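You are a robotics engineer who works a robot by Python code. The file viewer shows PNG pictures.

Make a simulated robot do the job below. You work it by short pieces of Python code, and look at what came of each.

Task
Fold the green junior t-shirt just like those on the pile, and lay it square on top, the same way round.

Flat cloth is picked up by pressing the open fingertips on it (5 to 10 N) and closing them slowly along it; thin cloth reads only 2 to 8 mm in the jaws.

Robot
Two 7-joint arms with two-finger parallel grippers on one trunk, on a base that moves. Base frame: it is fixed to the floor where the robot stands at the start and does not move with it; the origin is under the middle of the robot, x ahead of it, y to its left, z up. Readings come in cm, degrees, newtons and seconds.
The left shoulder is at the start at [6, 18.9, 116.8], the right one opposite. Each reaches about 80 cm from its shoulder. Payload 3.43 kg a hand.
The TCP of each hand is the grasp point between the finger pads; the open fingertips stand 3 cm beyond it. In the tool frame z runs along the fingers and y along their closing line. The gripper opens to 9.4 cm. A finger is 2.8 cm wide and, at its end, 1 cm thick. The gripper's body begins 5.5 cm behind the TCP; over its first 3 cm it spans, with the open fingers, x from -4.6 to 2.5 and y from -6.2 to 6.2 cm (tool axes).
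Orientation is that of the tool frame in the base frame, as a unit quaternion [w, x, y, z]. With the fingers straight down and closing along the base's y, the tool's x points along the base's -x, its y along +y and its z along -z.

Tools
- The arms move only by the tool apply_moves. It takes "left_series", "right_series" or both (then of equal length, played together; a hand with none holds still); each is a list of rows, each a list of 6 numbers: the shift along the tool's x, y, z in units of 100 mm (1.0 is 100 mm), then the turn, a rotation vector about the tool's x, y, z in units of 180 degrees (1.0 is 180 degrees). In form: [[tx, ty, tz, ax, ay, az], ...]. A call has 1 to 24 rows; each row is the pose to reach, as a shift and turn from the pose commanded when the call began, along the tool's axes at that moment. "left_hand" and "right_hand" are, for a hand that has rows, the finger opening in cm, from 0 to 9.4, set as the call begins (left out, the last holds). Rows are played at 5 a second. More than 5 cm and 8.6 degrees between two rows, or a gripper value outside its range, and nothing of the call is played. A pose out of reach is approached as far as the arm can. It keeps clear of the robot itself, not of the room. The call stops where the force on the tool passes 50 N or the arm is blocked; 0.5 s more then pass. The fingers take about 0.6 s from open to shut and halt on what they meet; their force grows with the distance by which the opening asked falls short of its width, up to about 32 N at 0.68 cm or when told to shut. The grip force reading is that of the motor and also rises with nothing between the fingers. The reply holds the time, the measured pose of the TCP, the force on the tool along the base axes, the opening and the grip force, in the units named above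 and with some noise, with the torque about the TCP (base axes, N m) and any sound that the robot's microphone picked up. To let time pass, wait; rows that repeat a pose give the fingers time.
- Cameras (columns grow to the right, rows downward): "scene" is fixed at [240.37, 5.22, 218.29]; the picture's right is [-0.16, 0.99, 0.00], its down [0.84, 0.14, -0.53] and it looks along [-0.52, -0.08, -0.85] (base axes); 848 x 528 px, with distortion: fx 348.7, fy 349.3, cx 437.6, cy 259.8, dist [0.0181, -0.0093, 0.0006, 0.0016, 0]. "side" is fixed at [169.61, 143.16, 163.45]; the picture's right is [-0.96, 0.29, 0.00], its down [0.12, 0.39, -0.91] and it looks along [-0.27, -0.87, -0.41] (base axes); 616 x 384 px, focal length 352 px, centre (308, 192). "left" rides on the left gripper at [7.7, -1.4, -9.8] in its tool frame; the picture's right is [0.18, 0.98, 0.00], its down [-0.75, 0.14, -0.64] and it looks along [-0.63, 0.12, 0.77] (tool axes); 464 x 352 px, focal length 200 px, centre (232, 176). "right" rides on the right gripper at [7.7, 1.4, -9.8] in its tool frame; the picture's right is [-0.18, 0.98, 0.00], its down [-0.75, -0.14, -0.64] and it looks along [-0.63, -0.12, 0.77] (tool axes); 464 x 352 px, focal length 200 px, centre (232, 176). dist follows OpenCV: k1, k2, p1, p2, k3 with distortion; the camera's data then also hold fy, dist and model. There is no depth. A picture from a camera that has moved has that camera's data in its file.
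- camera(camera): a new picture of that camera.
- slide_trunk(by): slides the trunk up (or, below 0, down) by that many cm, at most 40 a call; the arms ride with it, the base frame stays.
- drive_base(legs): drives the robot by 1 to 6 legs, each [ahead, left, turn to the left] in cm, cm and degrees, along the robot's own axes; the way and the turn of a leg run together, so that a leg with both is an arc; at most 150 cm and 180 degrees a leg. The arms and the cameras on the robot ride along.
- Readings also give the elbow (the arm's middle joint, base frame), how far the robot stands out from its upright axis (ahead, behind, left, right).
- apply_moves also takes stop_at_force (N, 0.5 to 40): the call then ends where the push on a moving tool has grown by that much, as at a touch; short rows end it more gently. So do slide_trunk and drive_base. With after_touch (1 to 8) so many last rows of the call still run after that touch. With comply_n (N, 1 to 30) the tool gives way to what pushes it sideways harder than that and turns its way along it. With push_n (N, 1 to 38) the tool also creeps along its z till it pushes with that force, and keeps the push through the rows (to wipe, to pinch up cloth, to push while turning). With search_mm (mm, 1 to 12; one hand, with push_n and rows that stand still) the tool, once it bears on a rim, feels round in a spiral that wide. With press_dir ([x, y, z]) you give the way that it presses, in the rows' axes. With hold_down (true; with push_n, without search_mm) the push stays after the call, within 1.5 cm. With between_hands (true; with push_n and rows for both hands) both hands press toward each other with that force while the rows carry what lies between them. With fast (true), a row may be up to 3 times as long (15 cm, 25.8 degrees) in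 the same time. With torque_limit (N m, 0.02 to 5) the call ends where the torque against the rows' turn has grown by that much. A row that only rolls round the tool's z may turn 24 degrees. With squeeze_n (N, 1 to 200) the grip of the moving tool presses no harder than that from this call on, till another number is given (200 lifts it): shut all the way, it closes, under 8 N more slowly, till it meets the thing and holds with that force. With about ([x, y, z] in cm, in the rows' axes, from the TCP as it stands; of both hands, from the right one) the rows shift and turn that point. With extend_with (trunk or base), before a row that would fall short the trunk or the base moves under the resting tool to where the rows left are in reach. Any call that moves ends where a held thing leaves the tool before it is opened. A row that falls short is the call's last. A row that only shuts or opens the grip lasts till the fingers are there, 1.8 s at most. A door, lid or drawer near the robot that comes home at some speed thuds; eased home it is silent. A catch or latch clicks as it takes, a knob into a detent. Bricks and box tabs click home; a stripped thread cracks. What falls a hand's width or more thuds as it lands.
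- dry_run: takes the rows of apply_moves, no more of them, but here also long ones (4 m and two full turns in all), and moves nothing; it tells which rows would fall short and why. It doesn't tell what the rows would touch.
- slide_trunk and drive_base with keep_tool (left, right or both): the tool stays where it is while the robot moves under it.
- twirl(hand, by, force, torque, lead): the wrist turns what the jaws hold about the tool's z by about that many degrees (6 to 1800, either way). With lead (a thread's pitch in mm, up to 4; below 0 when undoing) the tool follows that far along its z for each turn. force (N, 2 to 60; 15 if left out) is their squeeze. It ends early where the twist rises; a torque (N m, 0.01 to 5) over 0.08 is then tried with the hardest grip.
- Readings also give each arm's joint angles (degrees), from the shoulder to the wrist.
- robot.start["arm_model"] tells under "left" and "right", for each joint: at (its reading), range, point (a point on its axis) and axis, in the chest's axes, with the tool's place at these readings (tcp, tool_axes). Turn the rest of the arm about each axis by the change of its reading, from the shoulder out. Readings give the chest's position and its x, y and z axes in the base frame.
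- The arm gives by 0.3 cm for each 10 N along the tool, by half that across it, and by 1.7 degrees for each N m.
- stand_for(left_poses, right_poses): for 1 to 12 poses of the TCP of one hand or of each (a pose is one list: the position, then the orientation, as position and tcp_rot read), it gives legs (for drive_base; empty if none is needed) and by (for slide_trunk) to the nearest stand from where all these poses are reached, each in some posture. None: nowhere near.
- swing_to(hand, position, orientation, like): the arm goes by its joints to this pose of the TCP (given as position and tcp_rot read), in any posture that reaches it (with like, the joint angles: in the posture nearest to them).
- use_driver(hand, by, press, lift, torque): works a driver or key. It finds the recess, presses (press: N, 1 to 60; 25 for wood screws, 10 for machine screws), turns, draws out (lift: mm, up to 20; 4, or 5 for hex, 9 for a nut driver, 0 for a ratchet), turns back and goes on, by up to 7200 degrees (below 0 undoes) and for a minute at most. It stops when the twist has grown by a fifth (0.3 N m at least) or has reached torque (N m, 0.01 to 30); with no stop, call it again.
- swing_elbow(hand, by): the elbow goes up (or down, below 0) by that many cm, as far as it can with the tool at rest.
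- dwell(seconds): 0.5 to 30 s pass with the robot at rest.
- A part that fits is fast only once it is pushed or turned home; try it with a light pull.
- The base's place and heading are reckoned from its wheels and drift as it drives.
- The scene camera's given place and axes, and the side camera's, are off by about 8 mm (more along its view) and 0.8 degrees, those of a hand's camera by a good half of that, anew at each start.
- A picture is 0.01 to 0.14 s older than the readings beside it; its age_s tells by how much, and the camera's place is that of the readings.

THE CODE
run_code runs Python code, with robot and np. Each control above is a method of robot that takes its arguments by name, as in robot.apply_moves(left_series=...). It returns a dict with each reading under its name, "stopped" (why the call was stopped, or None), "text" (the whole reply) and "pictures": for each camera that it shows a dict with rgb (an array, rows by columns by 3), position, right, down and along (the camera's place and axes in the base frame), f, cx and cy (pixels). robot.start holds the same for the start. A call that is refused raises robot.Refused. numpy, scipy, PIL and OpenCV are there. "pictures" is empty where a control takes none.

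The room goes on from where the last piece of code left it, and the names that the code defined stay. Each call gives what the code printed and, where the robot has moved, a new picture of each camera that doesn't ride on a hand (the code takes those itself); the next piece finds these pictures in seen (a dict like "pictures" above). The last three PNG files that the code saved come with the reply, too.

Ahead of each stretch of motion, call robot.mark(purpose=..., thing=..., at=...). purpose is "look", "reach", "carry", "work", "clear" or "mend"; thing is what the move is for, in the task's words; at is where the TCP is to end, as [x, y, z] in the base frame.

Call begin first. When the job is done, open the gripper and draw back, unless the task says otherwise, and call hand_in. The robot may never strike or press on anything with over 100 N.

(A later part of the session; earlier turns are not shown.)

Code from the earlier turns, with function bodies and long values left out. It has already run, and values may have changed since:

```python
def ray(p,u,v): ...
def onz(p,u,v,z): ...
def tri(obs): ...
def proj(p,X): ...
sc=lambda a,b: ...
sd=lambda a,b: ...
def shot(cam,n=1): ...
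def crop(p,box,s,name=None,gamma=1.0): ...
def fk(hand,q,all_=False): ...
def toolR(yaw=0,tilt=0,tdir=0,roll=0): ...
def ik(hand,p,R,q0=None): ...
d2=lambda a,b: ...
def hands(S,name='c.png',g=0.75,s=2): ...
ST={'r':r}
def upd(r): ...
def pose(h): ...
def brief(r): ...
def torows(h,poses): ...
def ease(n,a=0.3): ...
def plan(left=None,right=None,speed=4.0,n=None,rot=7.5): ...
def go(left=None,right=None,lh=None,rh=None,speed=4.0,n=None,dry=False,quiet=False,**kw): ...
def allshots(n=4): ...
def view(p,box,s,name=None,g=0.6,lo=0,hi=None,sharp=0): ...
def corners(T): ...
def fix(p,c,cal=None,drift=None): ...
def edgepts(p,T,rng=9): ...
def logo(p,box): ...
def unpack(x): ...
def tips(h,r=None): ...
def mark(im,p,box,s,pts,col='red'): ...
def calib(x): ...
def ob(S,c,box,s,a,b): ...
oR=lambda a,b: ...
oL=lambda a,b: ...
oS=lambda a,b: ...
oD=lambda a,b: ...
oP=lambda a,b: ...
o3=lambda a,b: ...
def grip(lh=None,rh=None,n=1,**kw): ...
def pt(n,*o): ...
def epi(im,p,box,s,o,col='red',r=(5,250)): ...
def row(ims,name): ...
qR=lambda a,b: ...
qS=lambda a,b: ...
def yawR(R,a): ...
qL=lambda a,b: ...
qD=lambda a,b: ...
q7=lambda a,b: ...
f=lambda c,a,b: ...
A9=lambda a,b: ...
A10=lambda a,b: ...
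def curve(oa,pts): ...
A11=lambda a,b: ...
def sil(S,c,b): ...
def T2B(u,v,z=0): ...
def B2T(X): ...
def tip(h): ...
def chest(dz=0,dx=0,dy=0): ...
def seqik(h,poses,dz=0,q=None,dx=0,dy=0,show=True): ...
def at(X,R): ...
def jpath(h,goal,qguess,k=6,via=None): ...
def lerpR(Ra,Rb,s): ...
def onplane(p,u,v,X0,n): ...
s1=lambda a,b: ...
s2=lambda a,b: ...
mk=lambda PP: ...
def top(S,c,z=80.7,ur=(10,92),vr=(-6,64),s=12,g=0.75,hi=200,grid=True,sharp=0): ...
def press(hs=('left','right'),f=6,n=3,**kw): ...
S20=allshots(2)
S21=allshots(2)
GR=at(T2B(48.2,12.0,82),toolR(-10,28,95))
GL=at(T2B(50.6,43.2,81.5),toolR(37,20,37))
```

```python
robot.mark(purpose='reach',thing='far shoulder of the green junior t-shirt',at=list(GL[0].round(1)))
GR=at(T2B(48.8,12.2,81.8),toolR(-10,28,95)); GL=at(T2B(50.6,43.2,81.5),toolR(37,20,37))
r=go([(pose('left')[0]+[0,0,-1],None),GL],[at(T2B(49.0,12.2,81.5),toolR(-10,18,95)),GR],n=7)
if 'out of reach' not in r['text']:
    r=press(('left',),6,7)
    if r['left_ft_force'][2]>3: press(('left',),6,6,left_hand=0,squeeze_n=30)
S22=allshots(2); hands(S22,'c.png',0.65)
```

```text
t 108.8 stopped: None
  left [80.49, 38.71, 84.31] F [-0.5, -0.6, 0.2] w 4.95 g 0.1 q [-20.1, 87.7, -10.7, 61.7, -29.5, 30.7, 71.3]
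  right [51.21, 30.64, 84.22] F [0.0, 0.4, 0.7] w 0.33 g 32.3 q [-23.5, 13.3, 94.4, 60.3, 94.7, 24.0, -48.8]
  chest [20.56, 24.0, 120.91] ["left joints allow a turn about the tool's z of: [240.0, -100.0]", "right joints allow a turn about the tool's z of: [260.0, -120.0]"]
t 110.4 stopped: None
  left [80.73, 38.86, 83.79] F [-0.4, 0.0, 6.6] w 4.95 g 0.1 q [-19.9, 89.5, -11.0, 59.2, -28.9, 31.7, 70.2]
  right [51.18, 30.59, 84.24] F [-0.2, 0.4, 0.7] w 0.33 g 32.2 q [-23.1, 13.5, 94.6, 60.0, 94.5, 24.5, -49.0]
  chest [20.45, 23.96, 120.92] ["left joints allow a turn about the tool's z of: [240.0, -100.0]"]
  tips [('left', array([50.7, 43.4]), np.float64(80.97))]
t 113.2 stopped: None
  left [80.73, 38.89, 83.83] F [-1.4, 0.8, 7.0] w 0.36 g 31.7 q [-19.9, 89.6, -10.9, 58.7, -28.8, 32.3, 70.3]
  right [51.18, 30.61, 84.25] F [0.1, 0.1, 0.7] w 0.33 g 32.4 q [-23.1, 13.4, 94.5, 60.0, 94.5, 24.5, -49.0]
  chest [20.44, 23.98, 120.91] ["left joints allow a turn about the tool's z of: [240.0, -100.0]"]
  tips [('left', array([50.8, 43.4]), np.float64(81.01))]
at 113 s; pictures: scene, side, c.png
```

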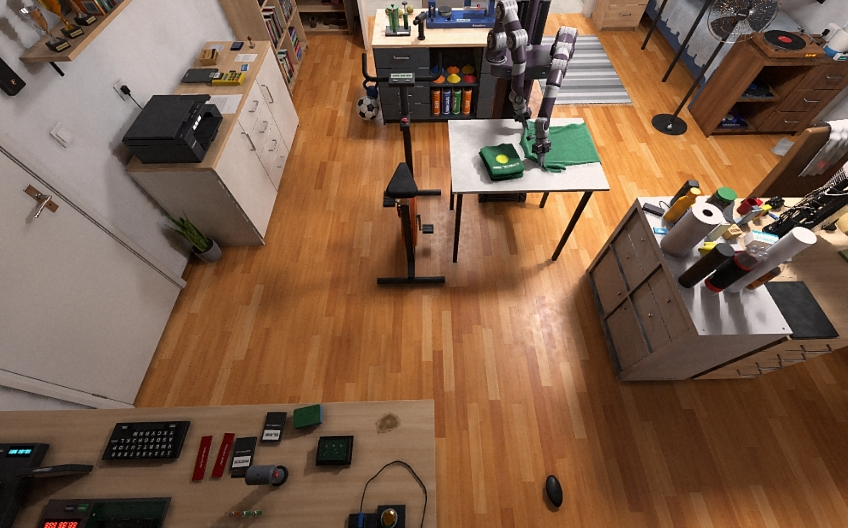

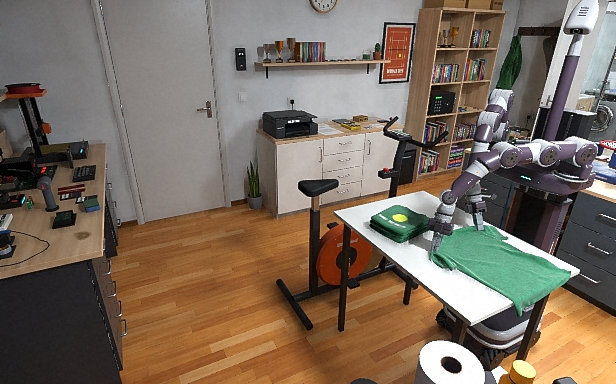

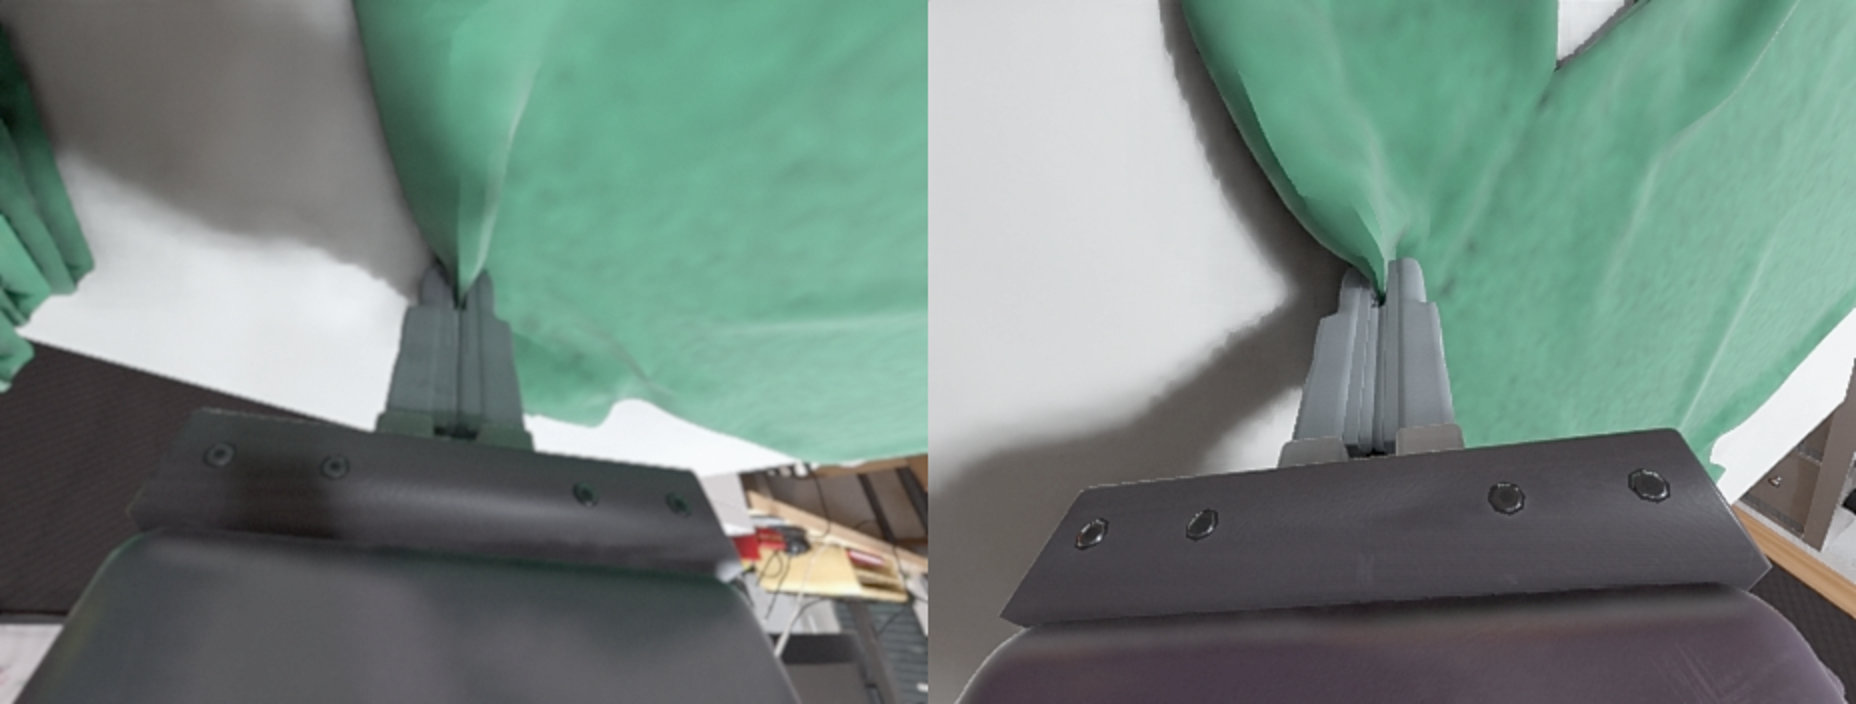

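```python
WL=[at(T2B(48.5,42.6,85),toolR(32,22,32)),at(T2B(44.8,41.0,84.5),toolR(28,24,28)),at(T2B(44.6,40.8,82.0),toolR(27,24,27))]
WR=[at(T2B(47.5,11.0,85),toolR(-8,30,95)),at(T2B(44.8,9.3,84.3),toolR(-6,32,95)),at(T2B(44.7,9.1,81.8),toolR(-6,32,95))]
d=go(WL,WR,dry=True,speed=1.6)
if 'every row' in d['text']:
    robot.mark(purpose='work',thing='green junior t-shirt (pull straight by the shoulders)',at=list(WL[-1][0].round(1)))
    go(WL,WR,speed=1.6)
    S23=allshots(4); hands(S23,'c.png',0.65)
    row([top(S23,c,81,(25,92),(-4,58),12,hi=170,sharp=k) for c,k in (('scene',0.5),('side',0))],'a.png')
```

```text
9 rows: every row is in reach
t 116.0 stopped: None
  left [78.88, 32.48, 84.5] F [-0.8, -0.3, 0.3] w 0.36 g 31.8 q [-27.2, 81.6, -4.6, 67.6, -45.4, 23.6, 84.4]
  right [48.88, 25.96, 84.36] F [0.3, 0.3, 0.7] w 0.33 g 32.4 q [-13.5, 17.4, 86.0, 78.8, 112.3, 32.7, -83.2]
  chest [20.55, 23.95, 120.89] ["left joints allow a turn about the tool's z of: [250.0, -90.0]", "right joints allow a turn about the tool's z of: [280.0, -90.0]"]
a.png [804, 804]
at 116 s; pictures: scene, side, c.png, a.png
```

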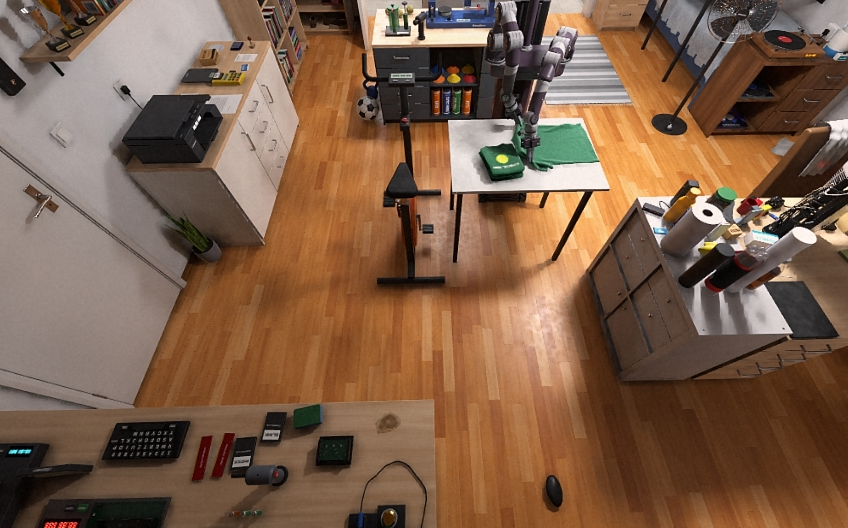

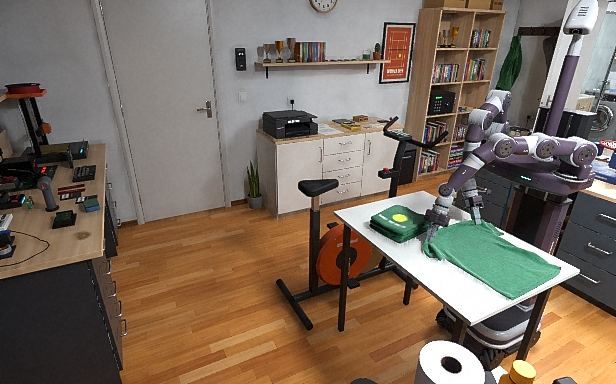

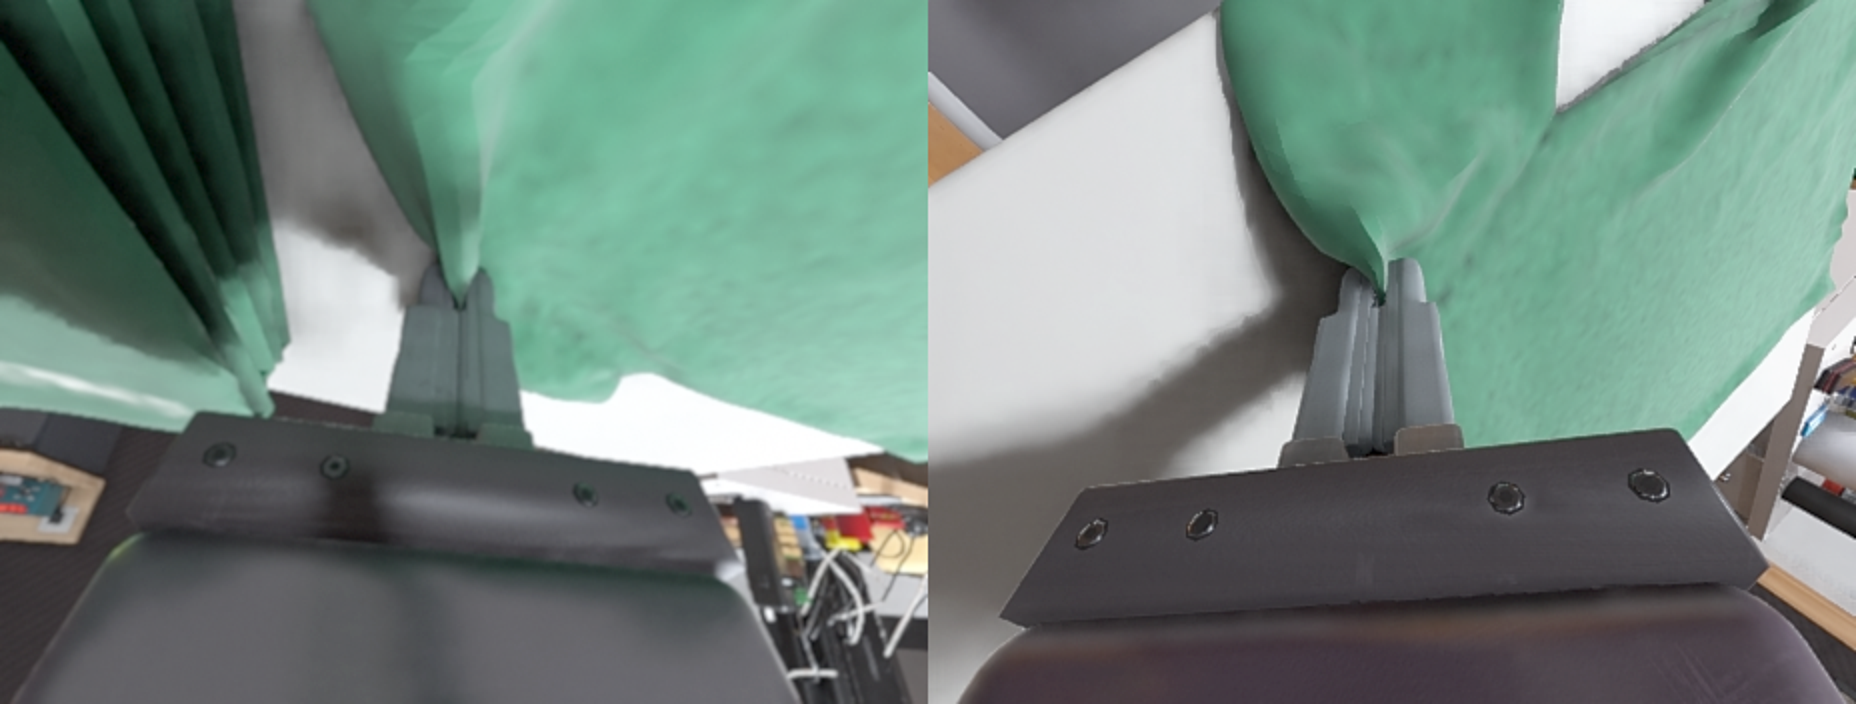

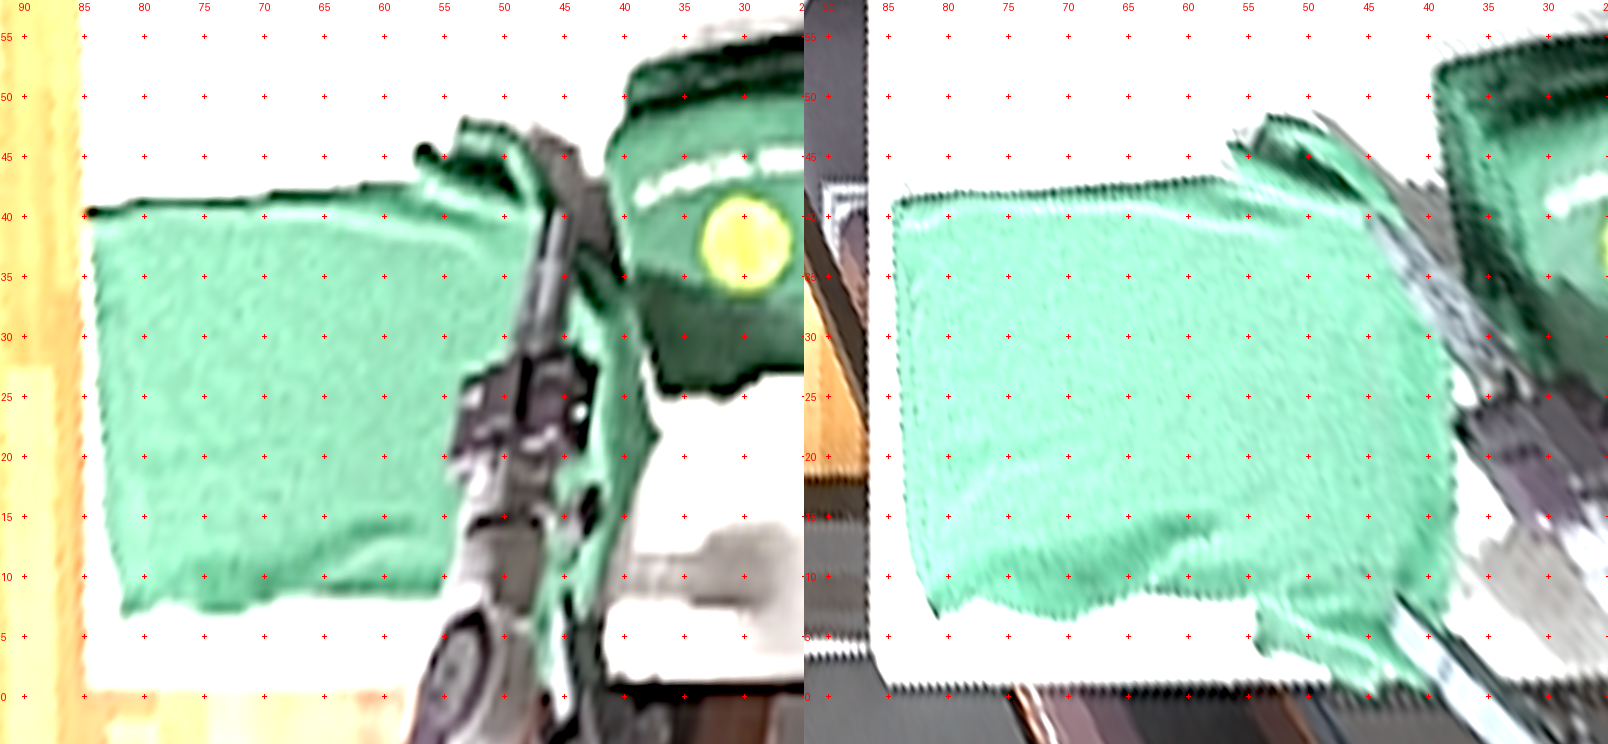

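```python
def release(hs=('left','right'),w=3.0,up=6,back=2.5,side=None):
    a={}
    for h in hs:
        p0,R0=pose(h); d=-back*R0[:,2]+np.array([0,0,up])+(0 if side is None else np.array(side[h]))
        a[h+'_series']=torows(h,[(p0+k*d,R0) for k in (0.0,0.06,0.3,0.68,1)]); a[h+'_hand']=w
    r=upd(robot.apply_moves(**a)); brief(r); return r
robot.mark(purpose='clear',thing='shoulders of the green junior t-shirt',at=list((pose('left')[0]+[0,0,8]).round(1)))
release()
S24=allshots(2); hands(S24,'c.png',0.65)
def basepos():
    x,y,a=ST['r']['robot x, y, heading']; return B2T([x,y]),a
def drive_to(u,v,head,**kw):
    x,y,a=ST['r']['robot x, y, heading']; d=T2B(u,v)[:2]-[x,y]; th=head-a; m=np.radians(a+th/2)
    k=1 if abs(th)<0.1 else np.radians(th/2)/np.sin(np.radians(th/2))
    leg=[k*(d[0]*np.cos(m)+d[1]*np.sin(m)),k*(-d[0]*np.sin(m)+d[1]*np.cos(m)),th]
    r=upd(robot.drive_base(legs=[[float(round(t,2)) for t in leg]],**kw)); brief(r); print('  base',basepos()); return r
print(basepos())
robot.mark(purpose='reach',thing='near sleeve and hem corner of the green junior t-shirt',at=list(T2B(48,3.5,93).round(1)))
drive_to(52,-29.5,10.1)
S25=allshots(6)
row([top(S25,c,80.8,(25,92),(-4,58),12,hi=170,sharp=k) for c,k in (('scene',0.5),('side',0))],'a.png')
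```

```text
t 117.7 stopped: None
  left [77.92, 32.03, 92.76] F [-0.4, -0.1, 0.4] w 2.94 g 0.0 q [-28.0, 67.6, -4.0, 78.8, -41.9, 25.5, 81.3]
  right [48.97, 24.69, 92.5] F [-0.3, 0.3, 0.5] w 3.03 g 0.0 q [-10.4, 1.7, 75.7, 99.8, 101.7, 31.2, -74.3]
  chest [20.5, 23.93, 120.88] ["left joints allow a turn about the tool's z of: [250.0, -90.0]", "right joints allow a turn about the tool's z of: [280.0, -110.0]"]
(array([ 46.08436705, -19.20352012]), 9.9)
t 119.1 stopped: None
  left [67.18, 36.11, 92.57] F [-0.2, -0.1, 0.3] w 2.94 g 0.1 q [-27.8, 67.8, -4.2, 78.6, -40.9, 25.7, 80.2]
  right [38.32, 28.52, 92.37] F [-0.1, 0.1, 0.5] w 3.03 g 0.2 q [-10.3, 2.1, 75.5, 99.6, 101.3, 31.3, -74.2]
  chest [9.86, 27.55, 120.87] []
  base (array([ 51.59894943, -29.66728528]), 10.8)
a.png [804, 804]
at 119 s; pictures: scene, side, c.png, a.png
```

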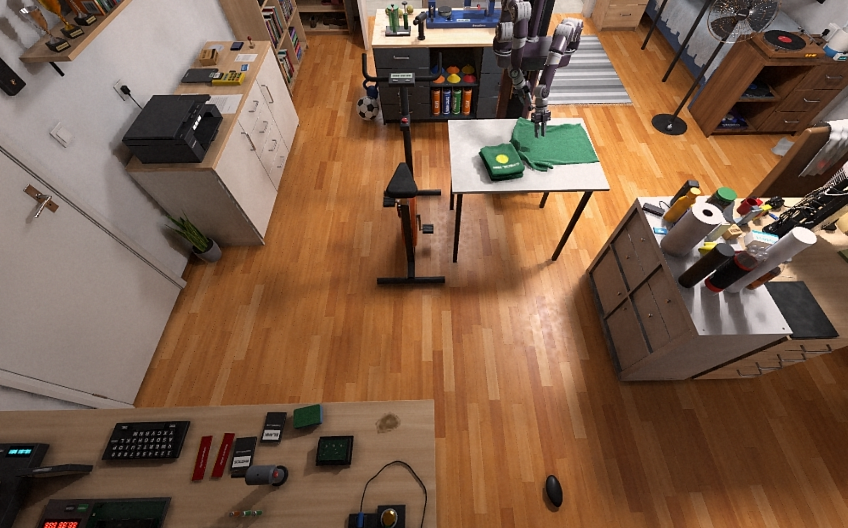

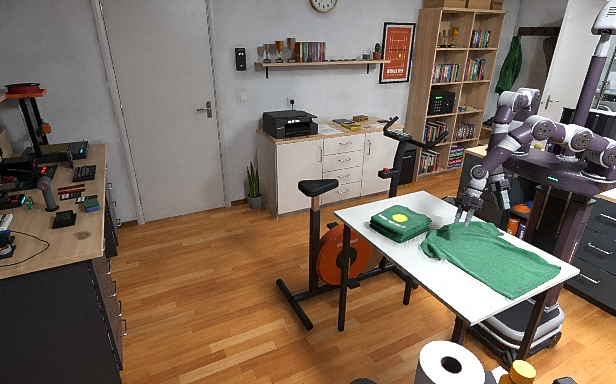

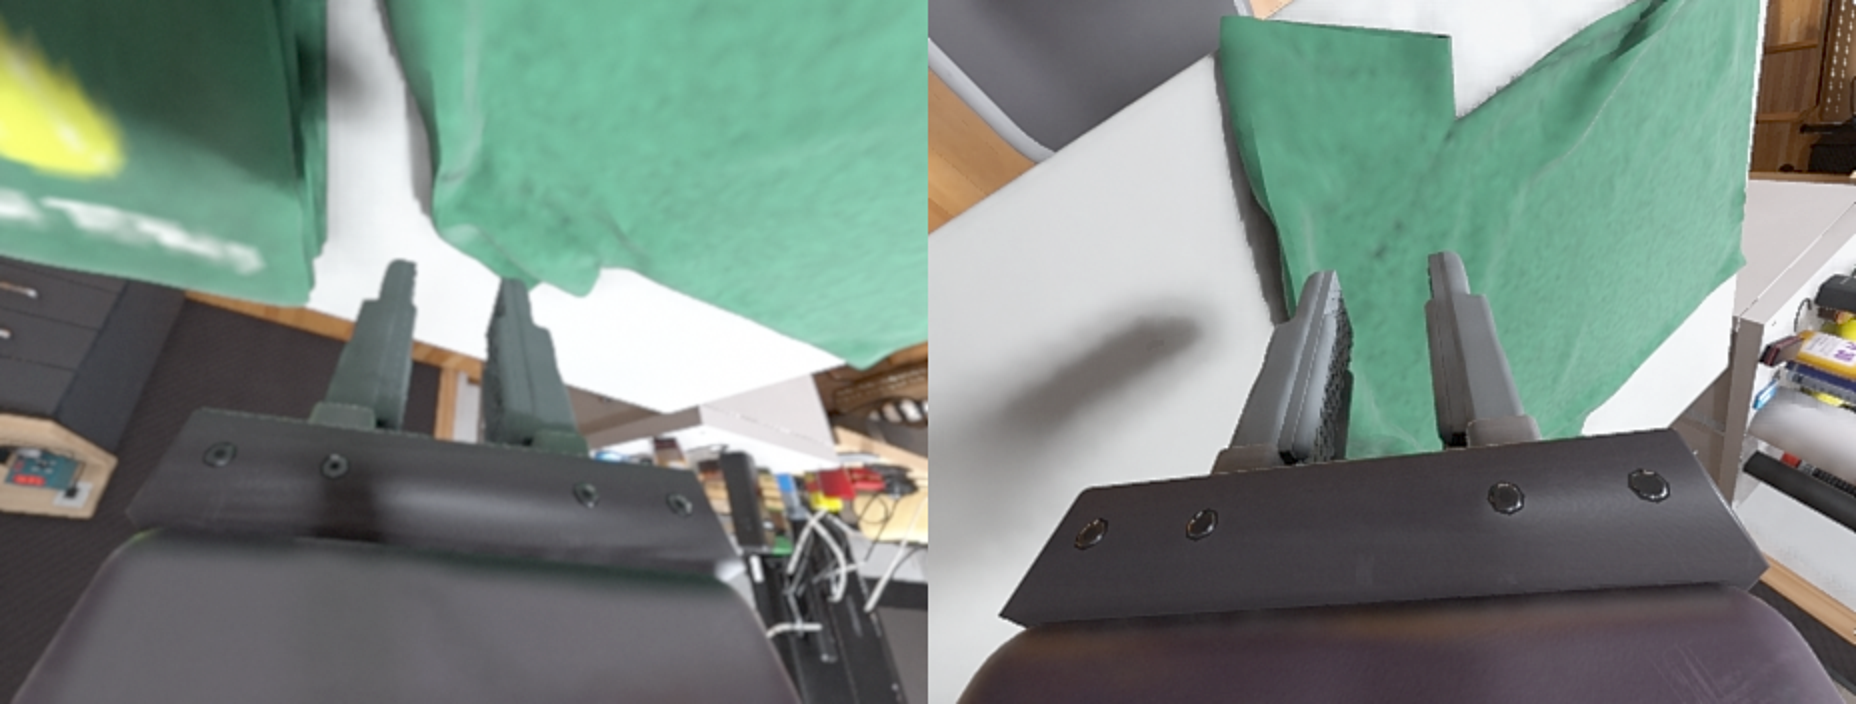

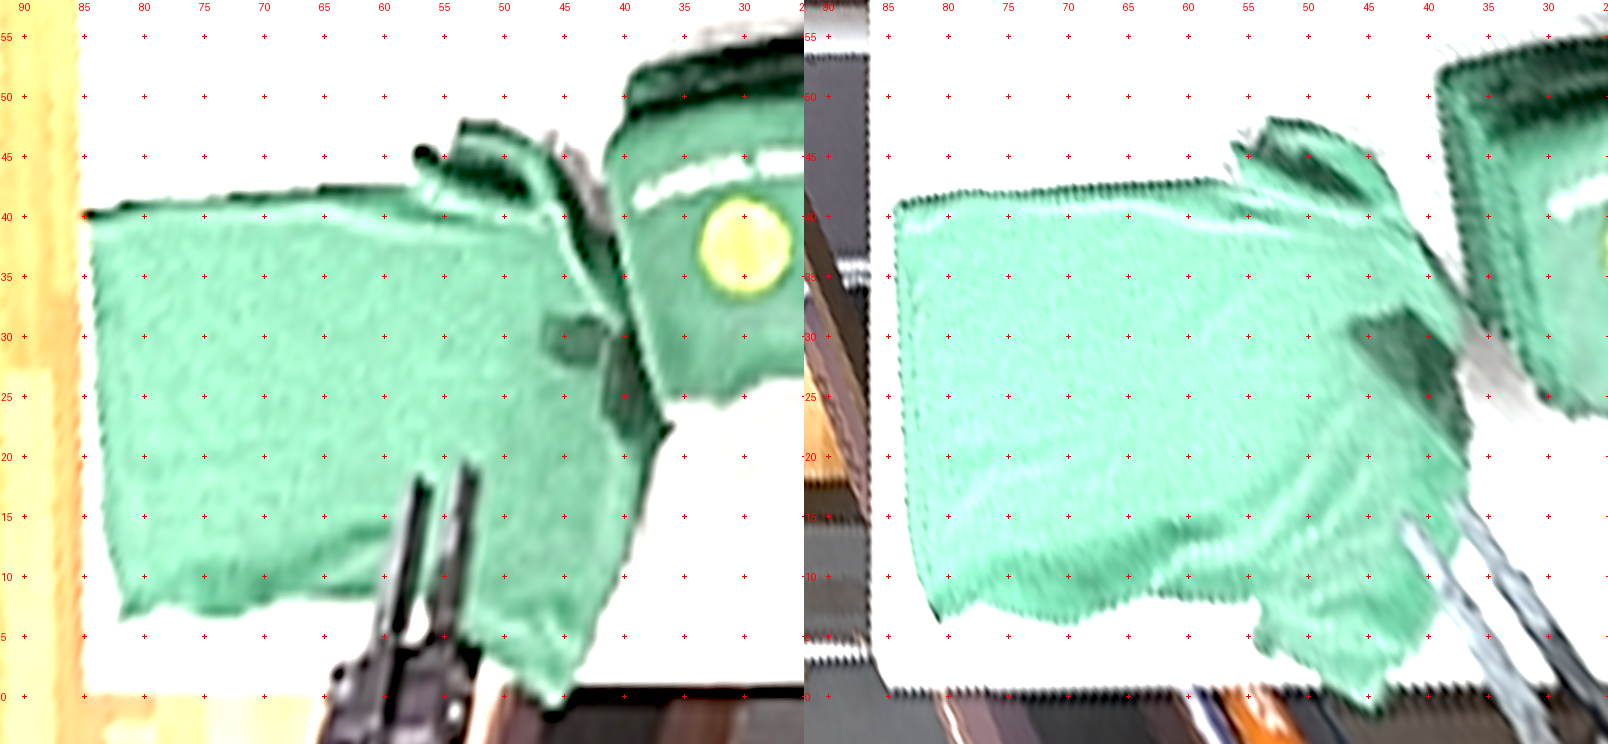

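```python
GL=at(T2B(79.4,8.6,89),toolR(100,0,0)); GR=at(T2B(49.1,2.7,89),toolR(72,0,0))
WL=jpath('left',GL,[20,40,10,110,0,20,70],4); WR=jpath('right',GR,[-35,20,40,105,0,10,30],4)
print([w[0].round(1) for w in WL]); print([w[0].round(1) for w in WR])
d=go(WL,WR,dry=True)
if 'every row' in d['text']:
    go(WL,WR,lh=4.4,rh=4.4)
    S26=allshots(5); hands(S26,'c.png',0.65)
    row([top(S26,c,80.8,(25,92),(-4,58),12,hi=170,sharp=k) for c,k in (('scene',0.5),('side',0))],'a.png')
    row([top(S26,'left',80.6,(66,90),(-4,22),26,hi=190,sharp=1),top(S26,'right',80.6,(38,80),(-4,22),26,hi=190)],'b.png')
```

```text
left goal q [ 15.  41.  15. 115.   1.   9.  73.] err 0.0
right goal q [-32.  25.  40. 104.  -2.  10. -28.] err 0.0
[array([62.7, 45.2, 91.5]), array([56.8, 52.5, 91.2]), array([49.8, 58. , 91.4]), array([42.2, 61.6, 92. ])]
[array([36.1, 28.1, 92.1]), array([36.5, 27.2, 91.8]), array([38.9, 27.8, 91.7]), array([41.7, 30.7, 92. ])]
14 rows: every row is in reach
t 123.0 stopped: None
  left [41.9, 61.62, 91.99] F [-0.3, 0.0, 0.2] w 4.35 g 0.1 q [14.9, 44.0, 9.8, 118.2, 0.3, 7.8, 74.2]
  right [41.42, 30.75, 92.12] F [-0.3, 0.0, 0.6] w 4.41 g 0.1 q [-31.8, 39.0, 16.3, 120.6, -4.1, 3.8, -25.5]
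  chest [9.52, 27.82, 120.88] ["left joints allow a turn about the tool's z of: [250.0, -100.0]", "right joints allow a turn about the tool's z of: [200.0, -160.0]"]
a.png [804, 804]
b.png [624, 1092]
at 123 s; pictures: scene, side, c.png, a.png, b.png
```

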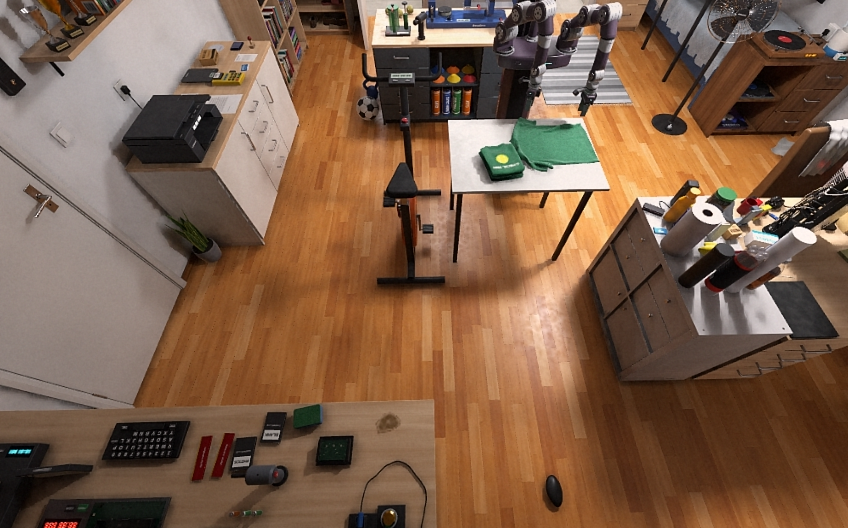

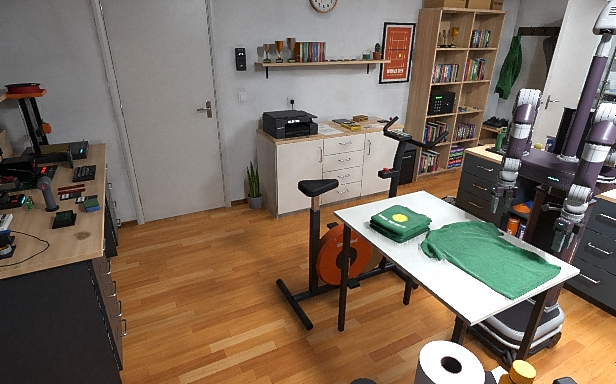

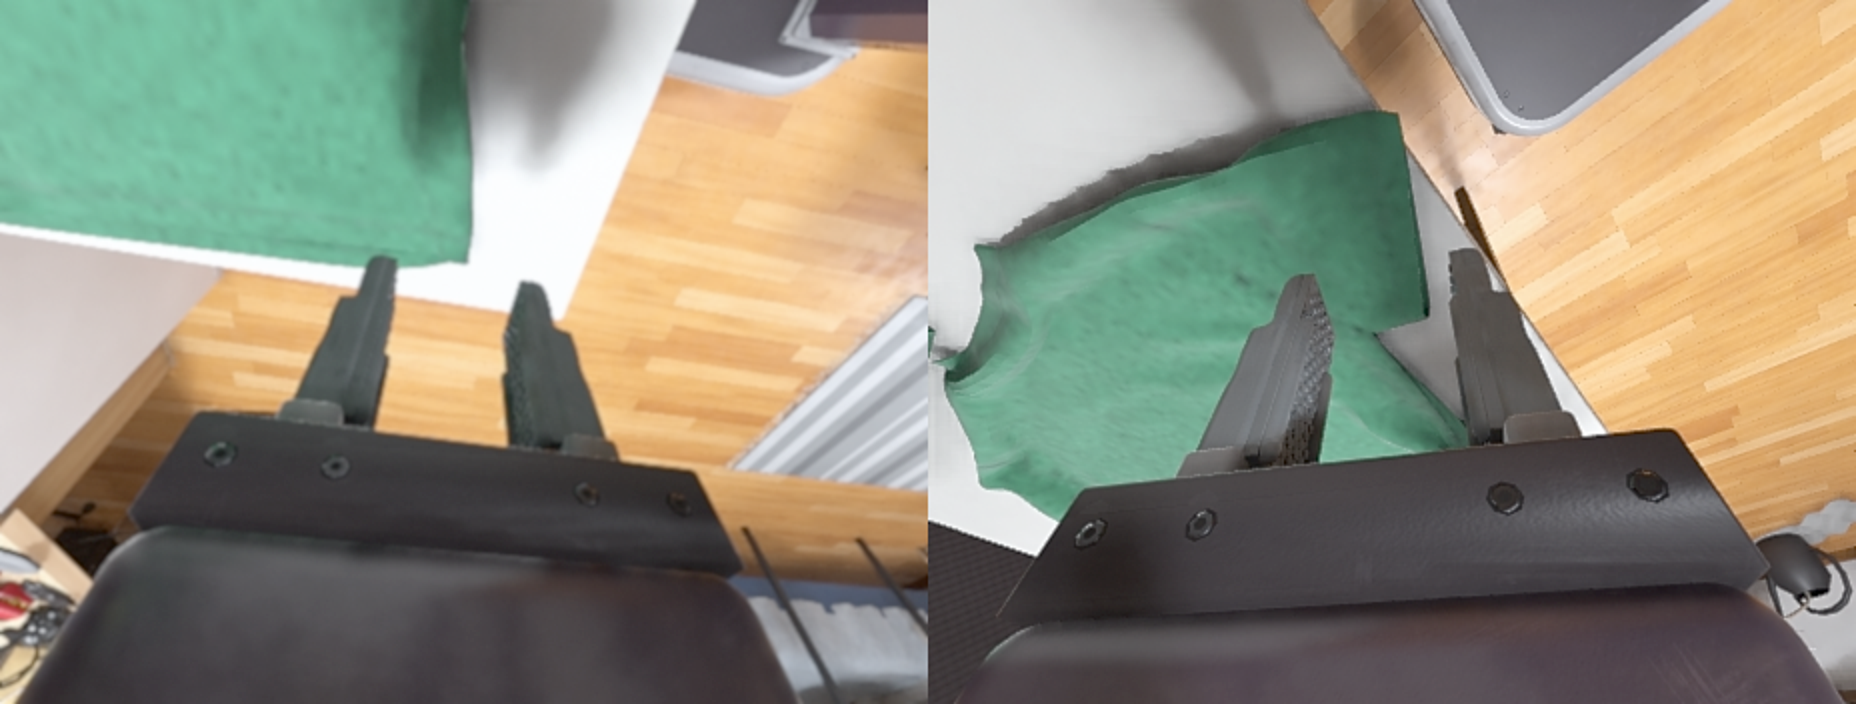

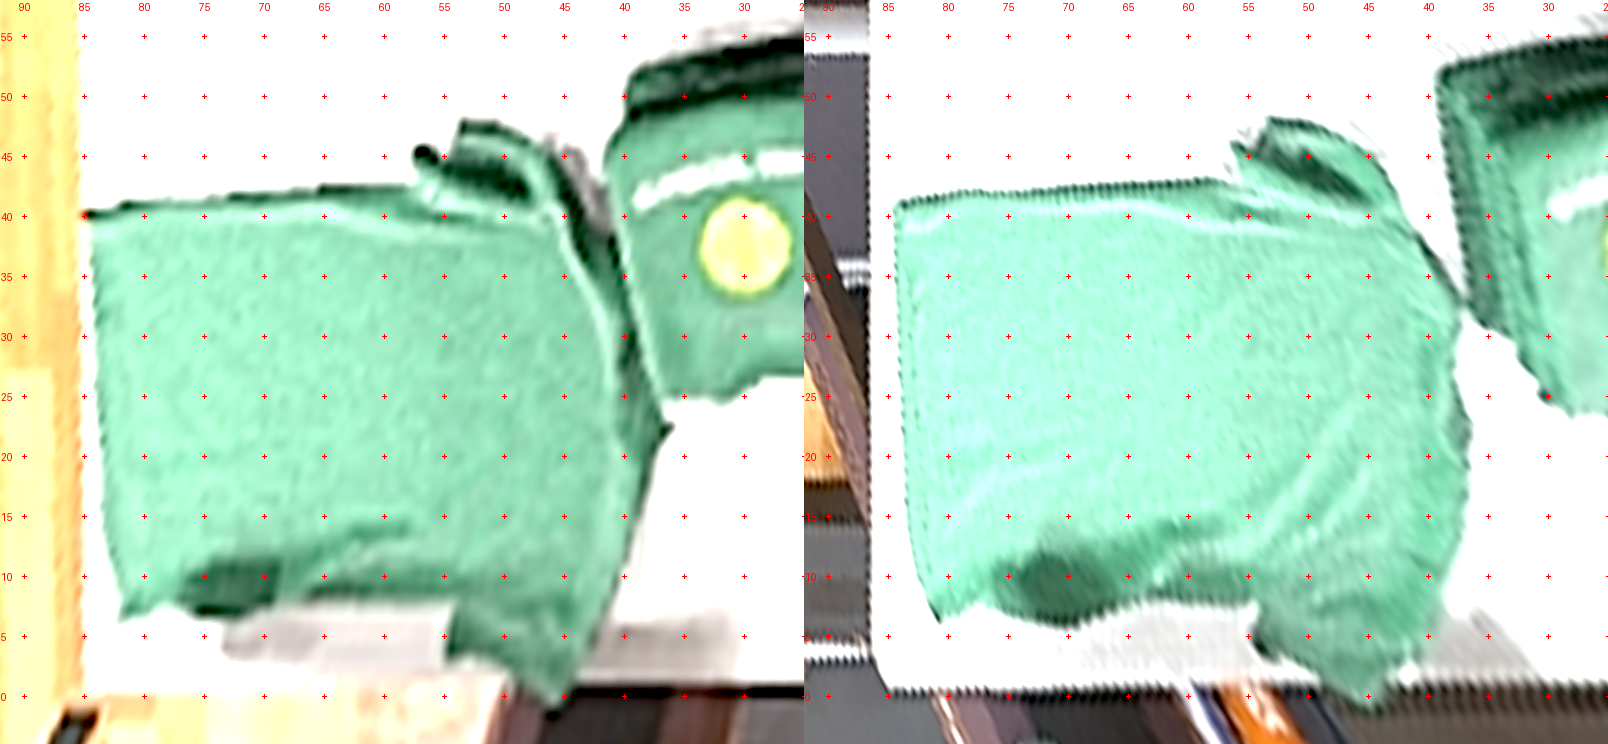

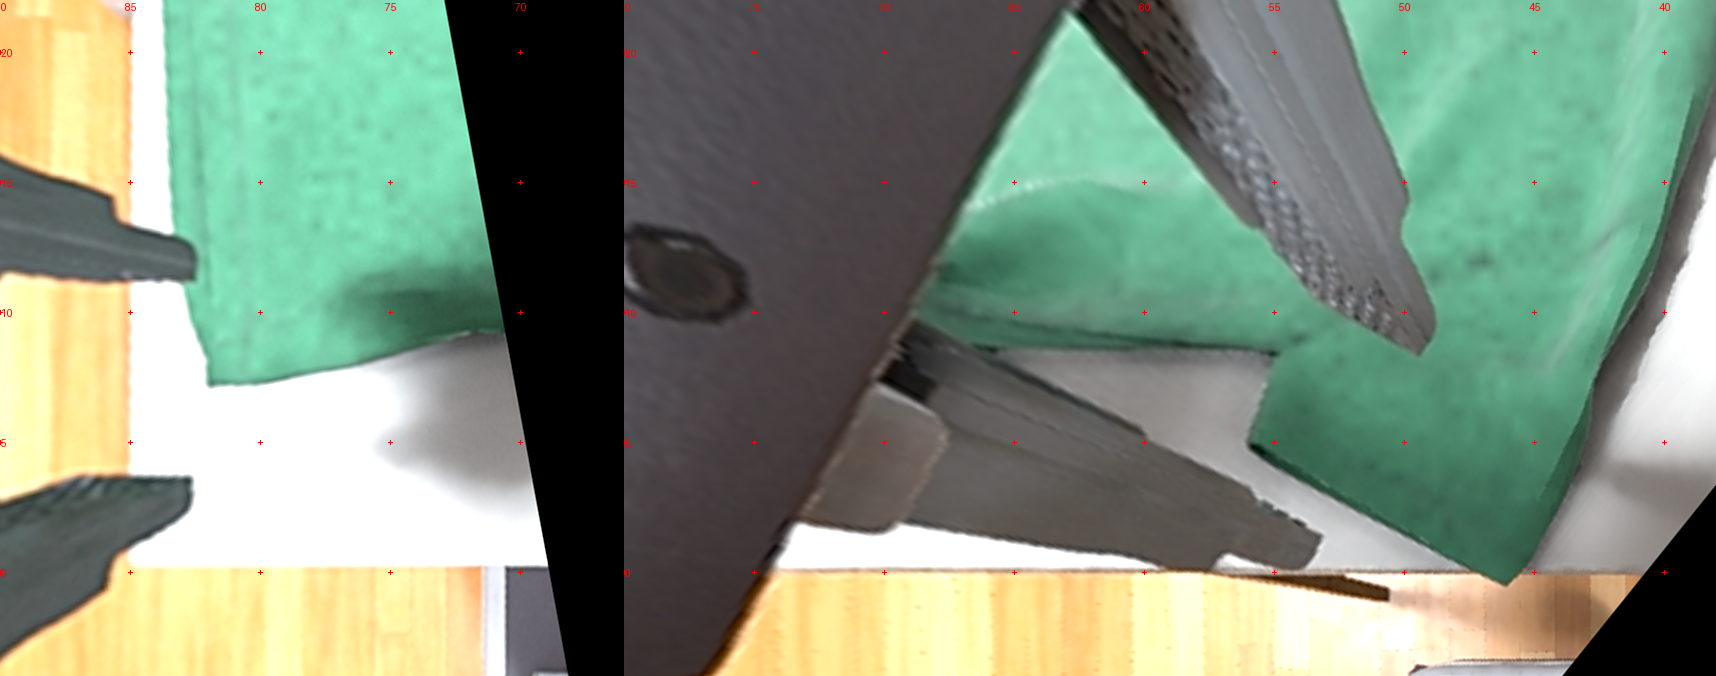

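```python
GL=at(T2B(79.7,8.6,81.0),toolR(102,0,0)); GR=at(T2B(49.8,3.0,81.0),toolR(72,0,0))
robot.mark(purpose='reach',thing='near sleeve and hem corner of the green junior t-shirt',at=list(GR[0].round(1)))
def pinch(hs=('left','right'),f=6):
    r=press(hs,f,7)
    for i in range(2):
        low=[h for h in hs if r[h+'_ft_force'][2]<0.6*f]
        if low: r=press(tuple(low),f,5)
    return press(hs,f,6,**{h+'_hand':0 for h in hs},squeeze_n=30)
d=go([GL],[GR],dry=True,speed=2.8)
if 'every row' in d['text']:
    go([GL],[GR],speed=2.8); pinch()
    S27=allshots(3); hands(S27,'c.png',0.65)
    row([top(S27,c,80.8,(25,92),(-4,58),12,hi=170,sharp=k) for c,k in (('scene',0.5),('side',0))],'a.png')
```

```text
4 rows: every row is in reach
t 124.3 stopped: None
  left [42.2, 61.87, 84.03] F [-0.5, -0.4, 0.5] w 4.35 g 0.1 q [15.2, 57.9, 11.9, 109.1, 5.7, 1.1, 70.8]
  right [41.89, 31.49, 84.01] F [-0.1, 0.3, 0.5] w 4.41 g 0.0 q [-32.1, 46.9, 31.6, 101.3, -6.5, 0.5, -23.3]
  chest [9.53, 27.86, 120.97] ["left joints allow a turn about the tool's z of: [240.0, -260.0]", "right joints allow a turn about the tool's z of: [360.0, -300.0]"]
t 125.8 stopped: None
  left [42.22, 61.87, 83.41] F [-0.9, 0.3, 5.7] w 4.35 g 0.0 q [15.1, 57.6, 14.9, 106.6, 8.0, 0.7, 68.6]
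  right [41.92, 31.5, 83.4] F [-0.9, -0.8, 4.8] w 4.41 g 0.2 q [-32.0, 48.0, 31.9, 100.1, -6.2, 0.2, -23.6]
  chest [9.41, 27.81, 120.99] ["left joints allow a turn about the tool's z of: [240.0, -260.0]", "right joints allow a turn about the tool's z of: [360.0, -300.0]"]
  tips [('left', array([79.7,  8.7]), np.float64(80.41)), ('right', array([49.8,  3. ]), np.float64(80.4))]
t 128.0 stopped: None
  left [42.29, 61.85, 83.4] F [0.4, 0.2, 5.5] w 0.33 g 32.0 q [15.0, 56.6, 16.7, 105.8, 8.5, 0.3, 68.2]
  right [41.97, 31.57, 83.4] F [0.8, -0.2, 4.7] w 0.33 g 32.0 q [-32.1, 47.3, 33.1, 99.4, -6.2, 0.0, -23.5]
  chest [9.46, 27.83, 120.98] ["left joints allow a turn about the tool's z of: [240.0, -260.0]", "right joints allow a turn about the tool's z of: [360.0, -300.0]"]
  tips [('left', array([79.6,  8.8]), np.float64(80.4)), ('right', array([49.9,  3.1]), np.float64(80.4))]
a.png [804, 804]
at 128 s; pictures: scene, side, c.png, a.png
```

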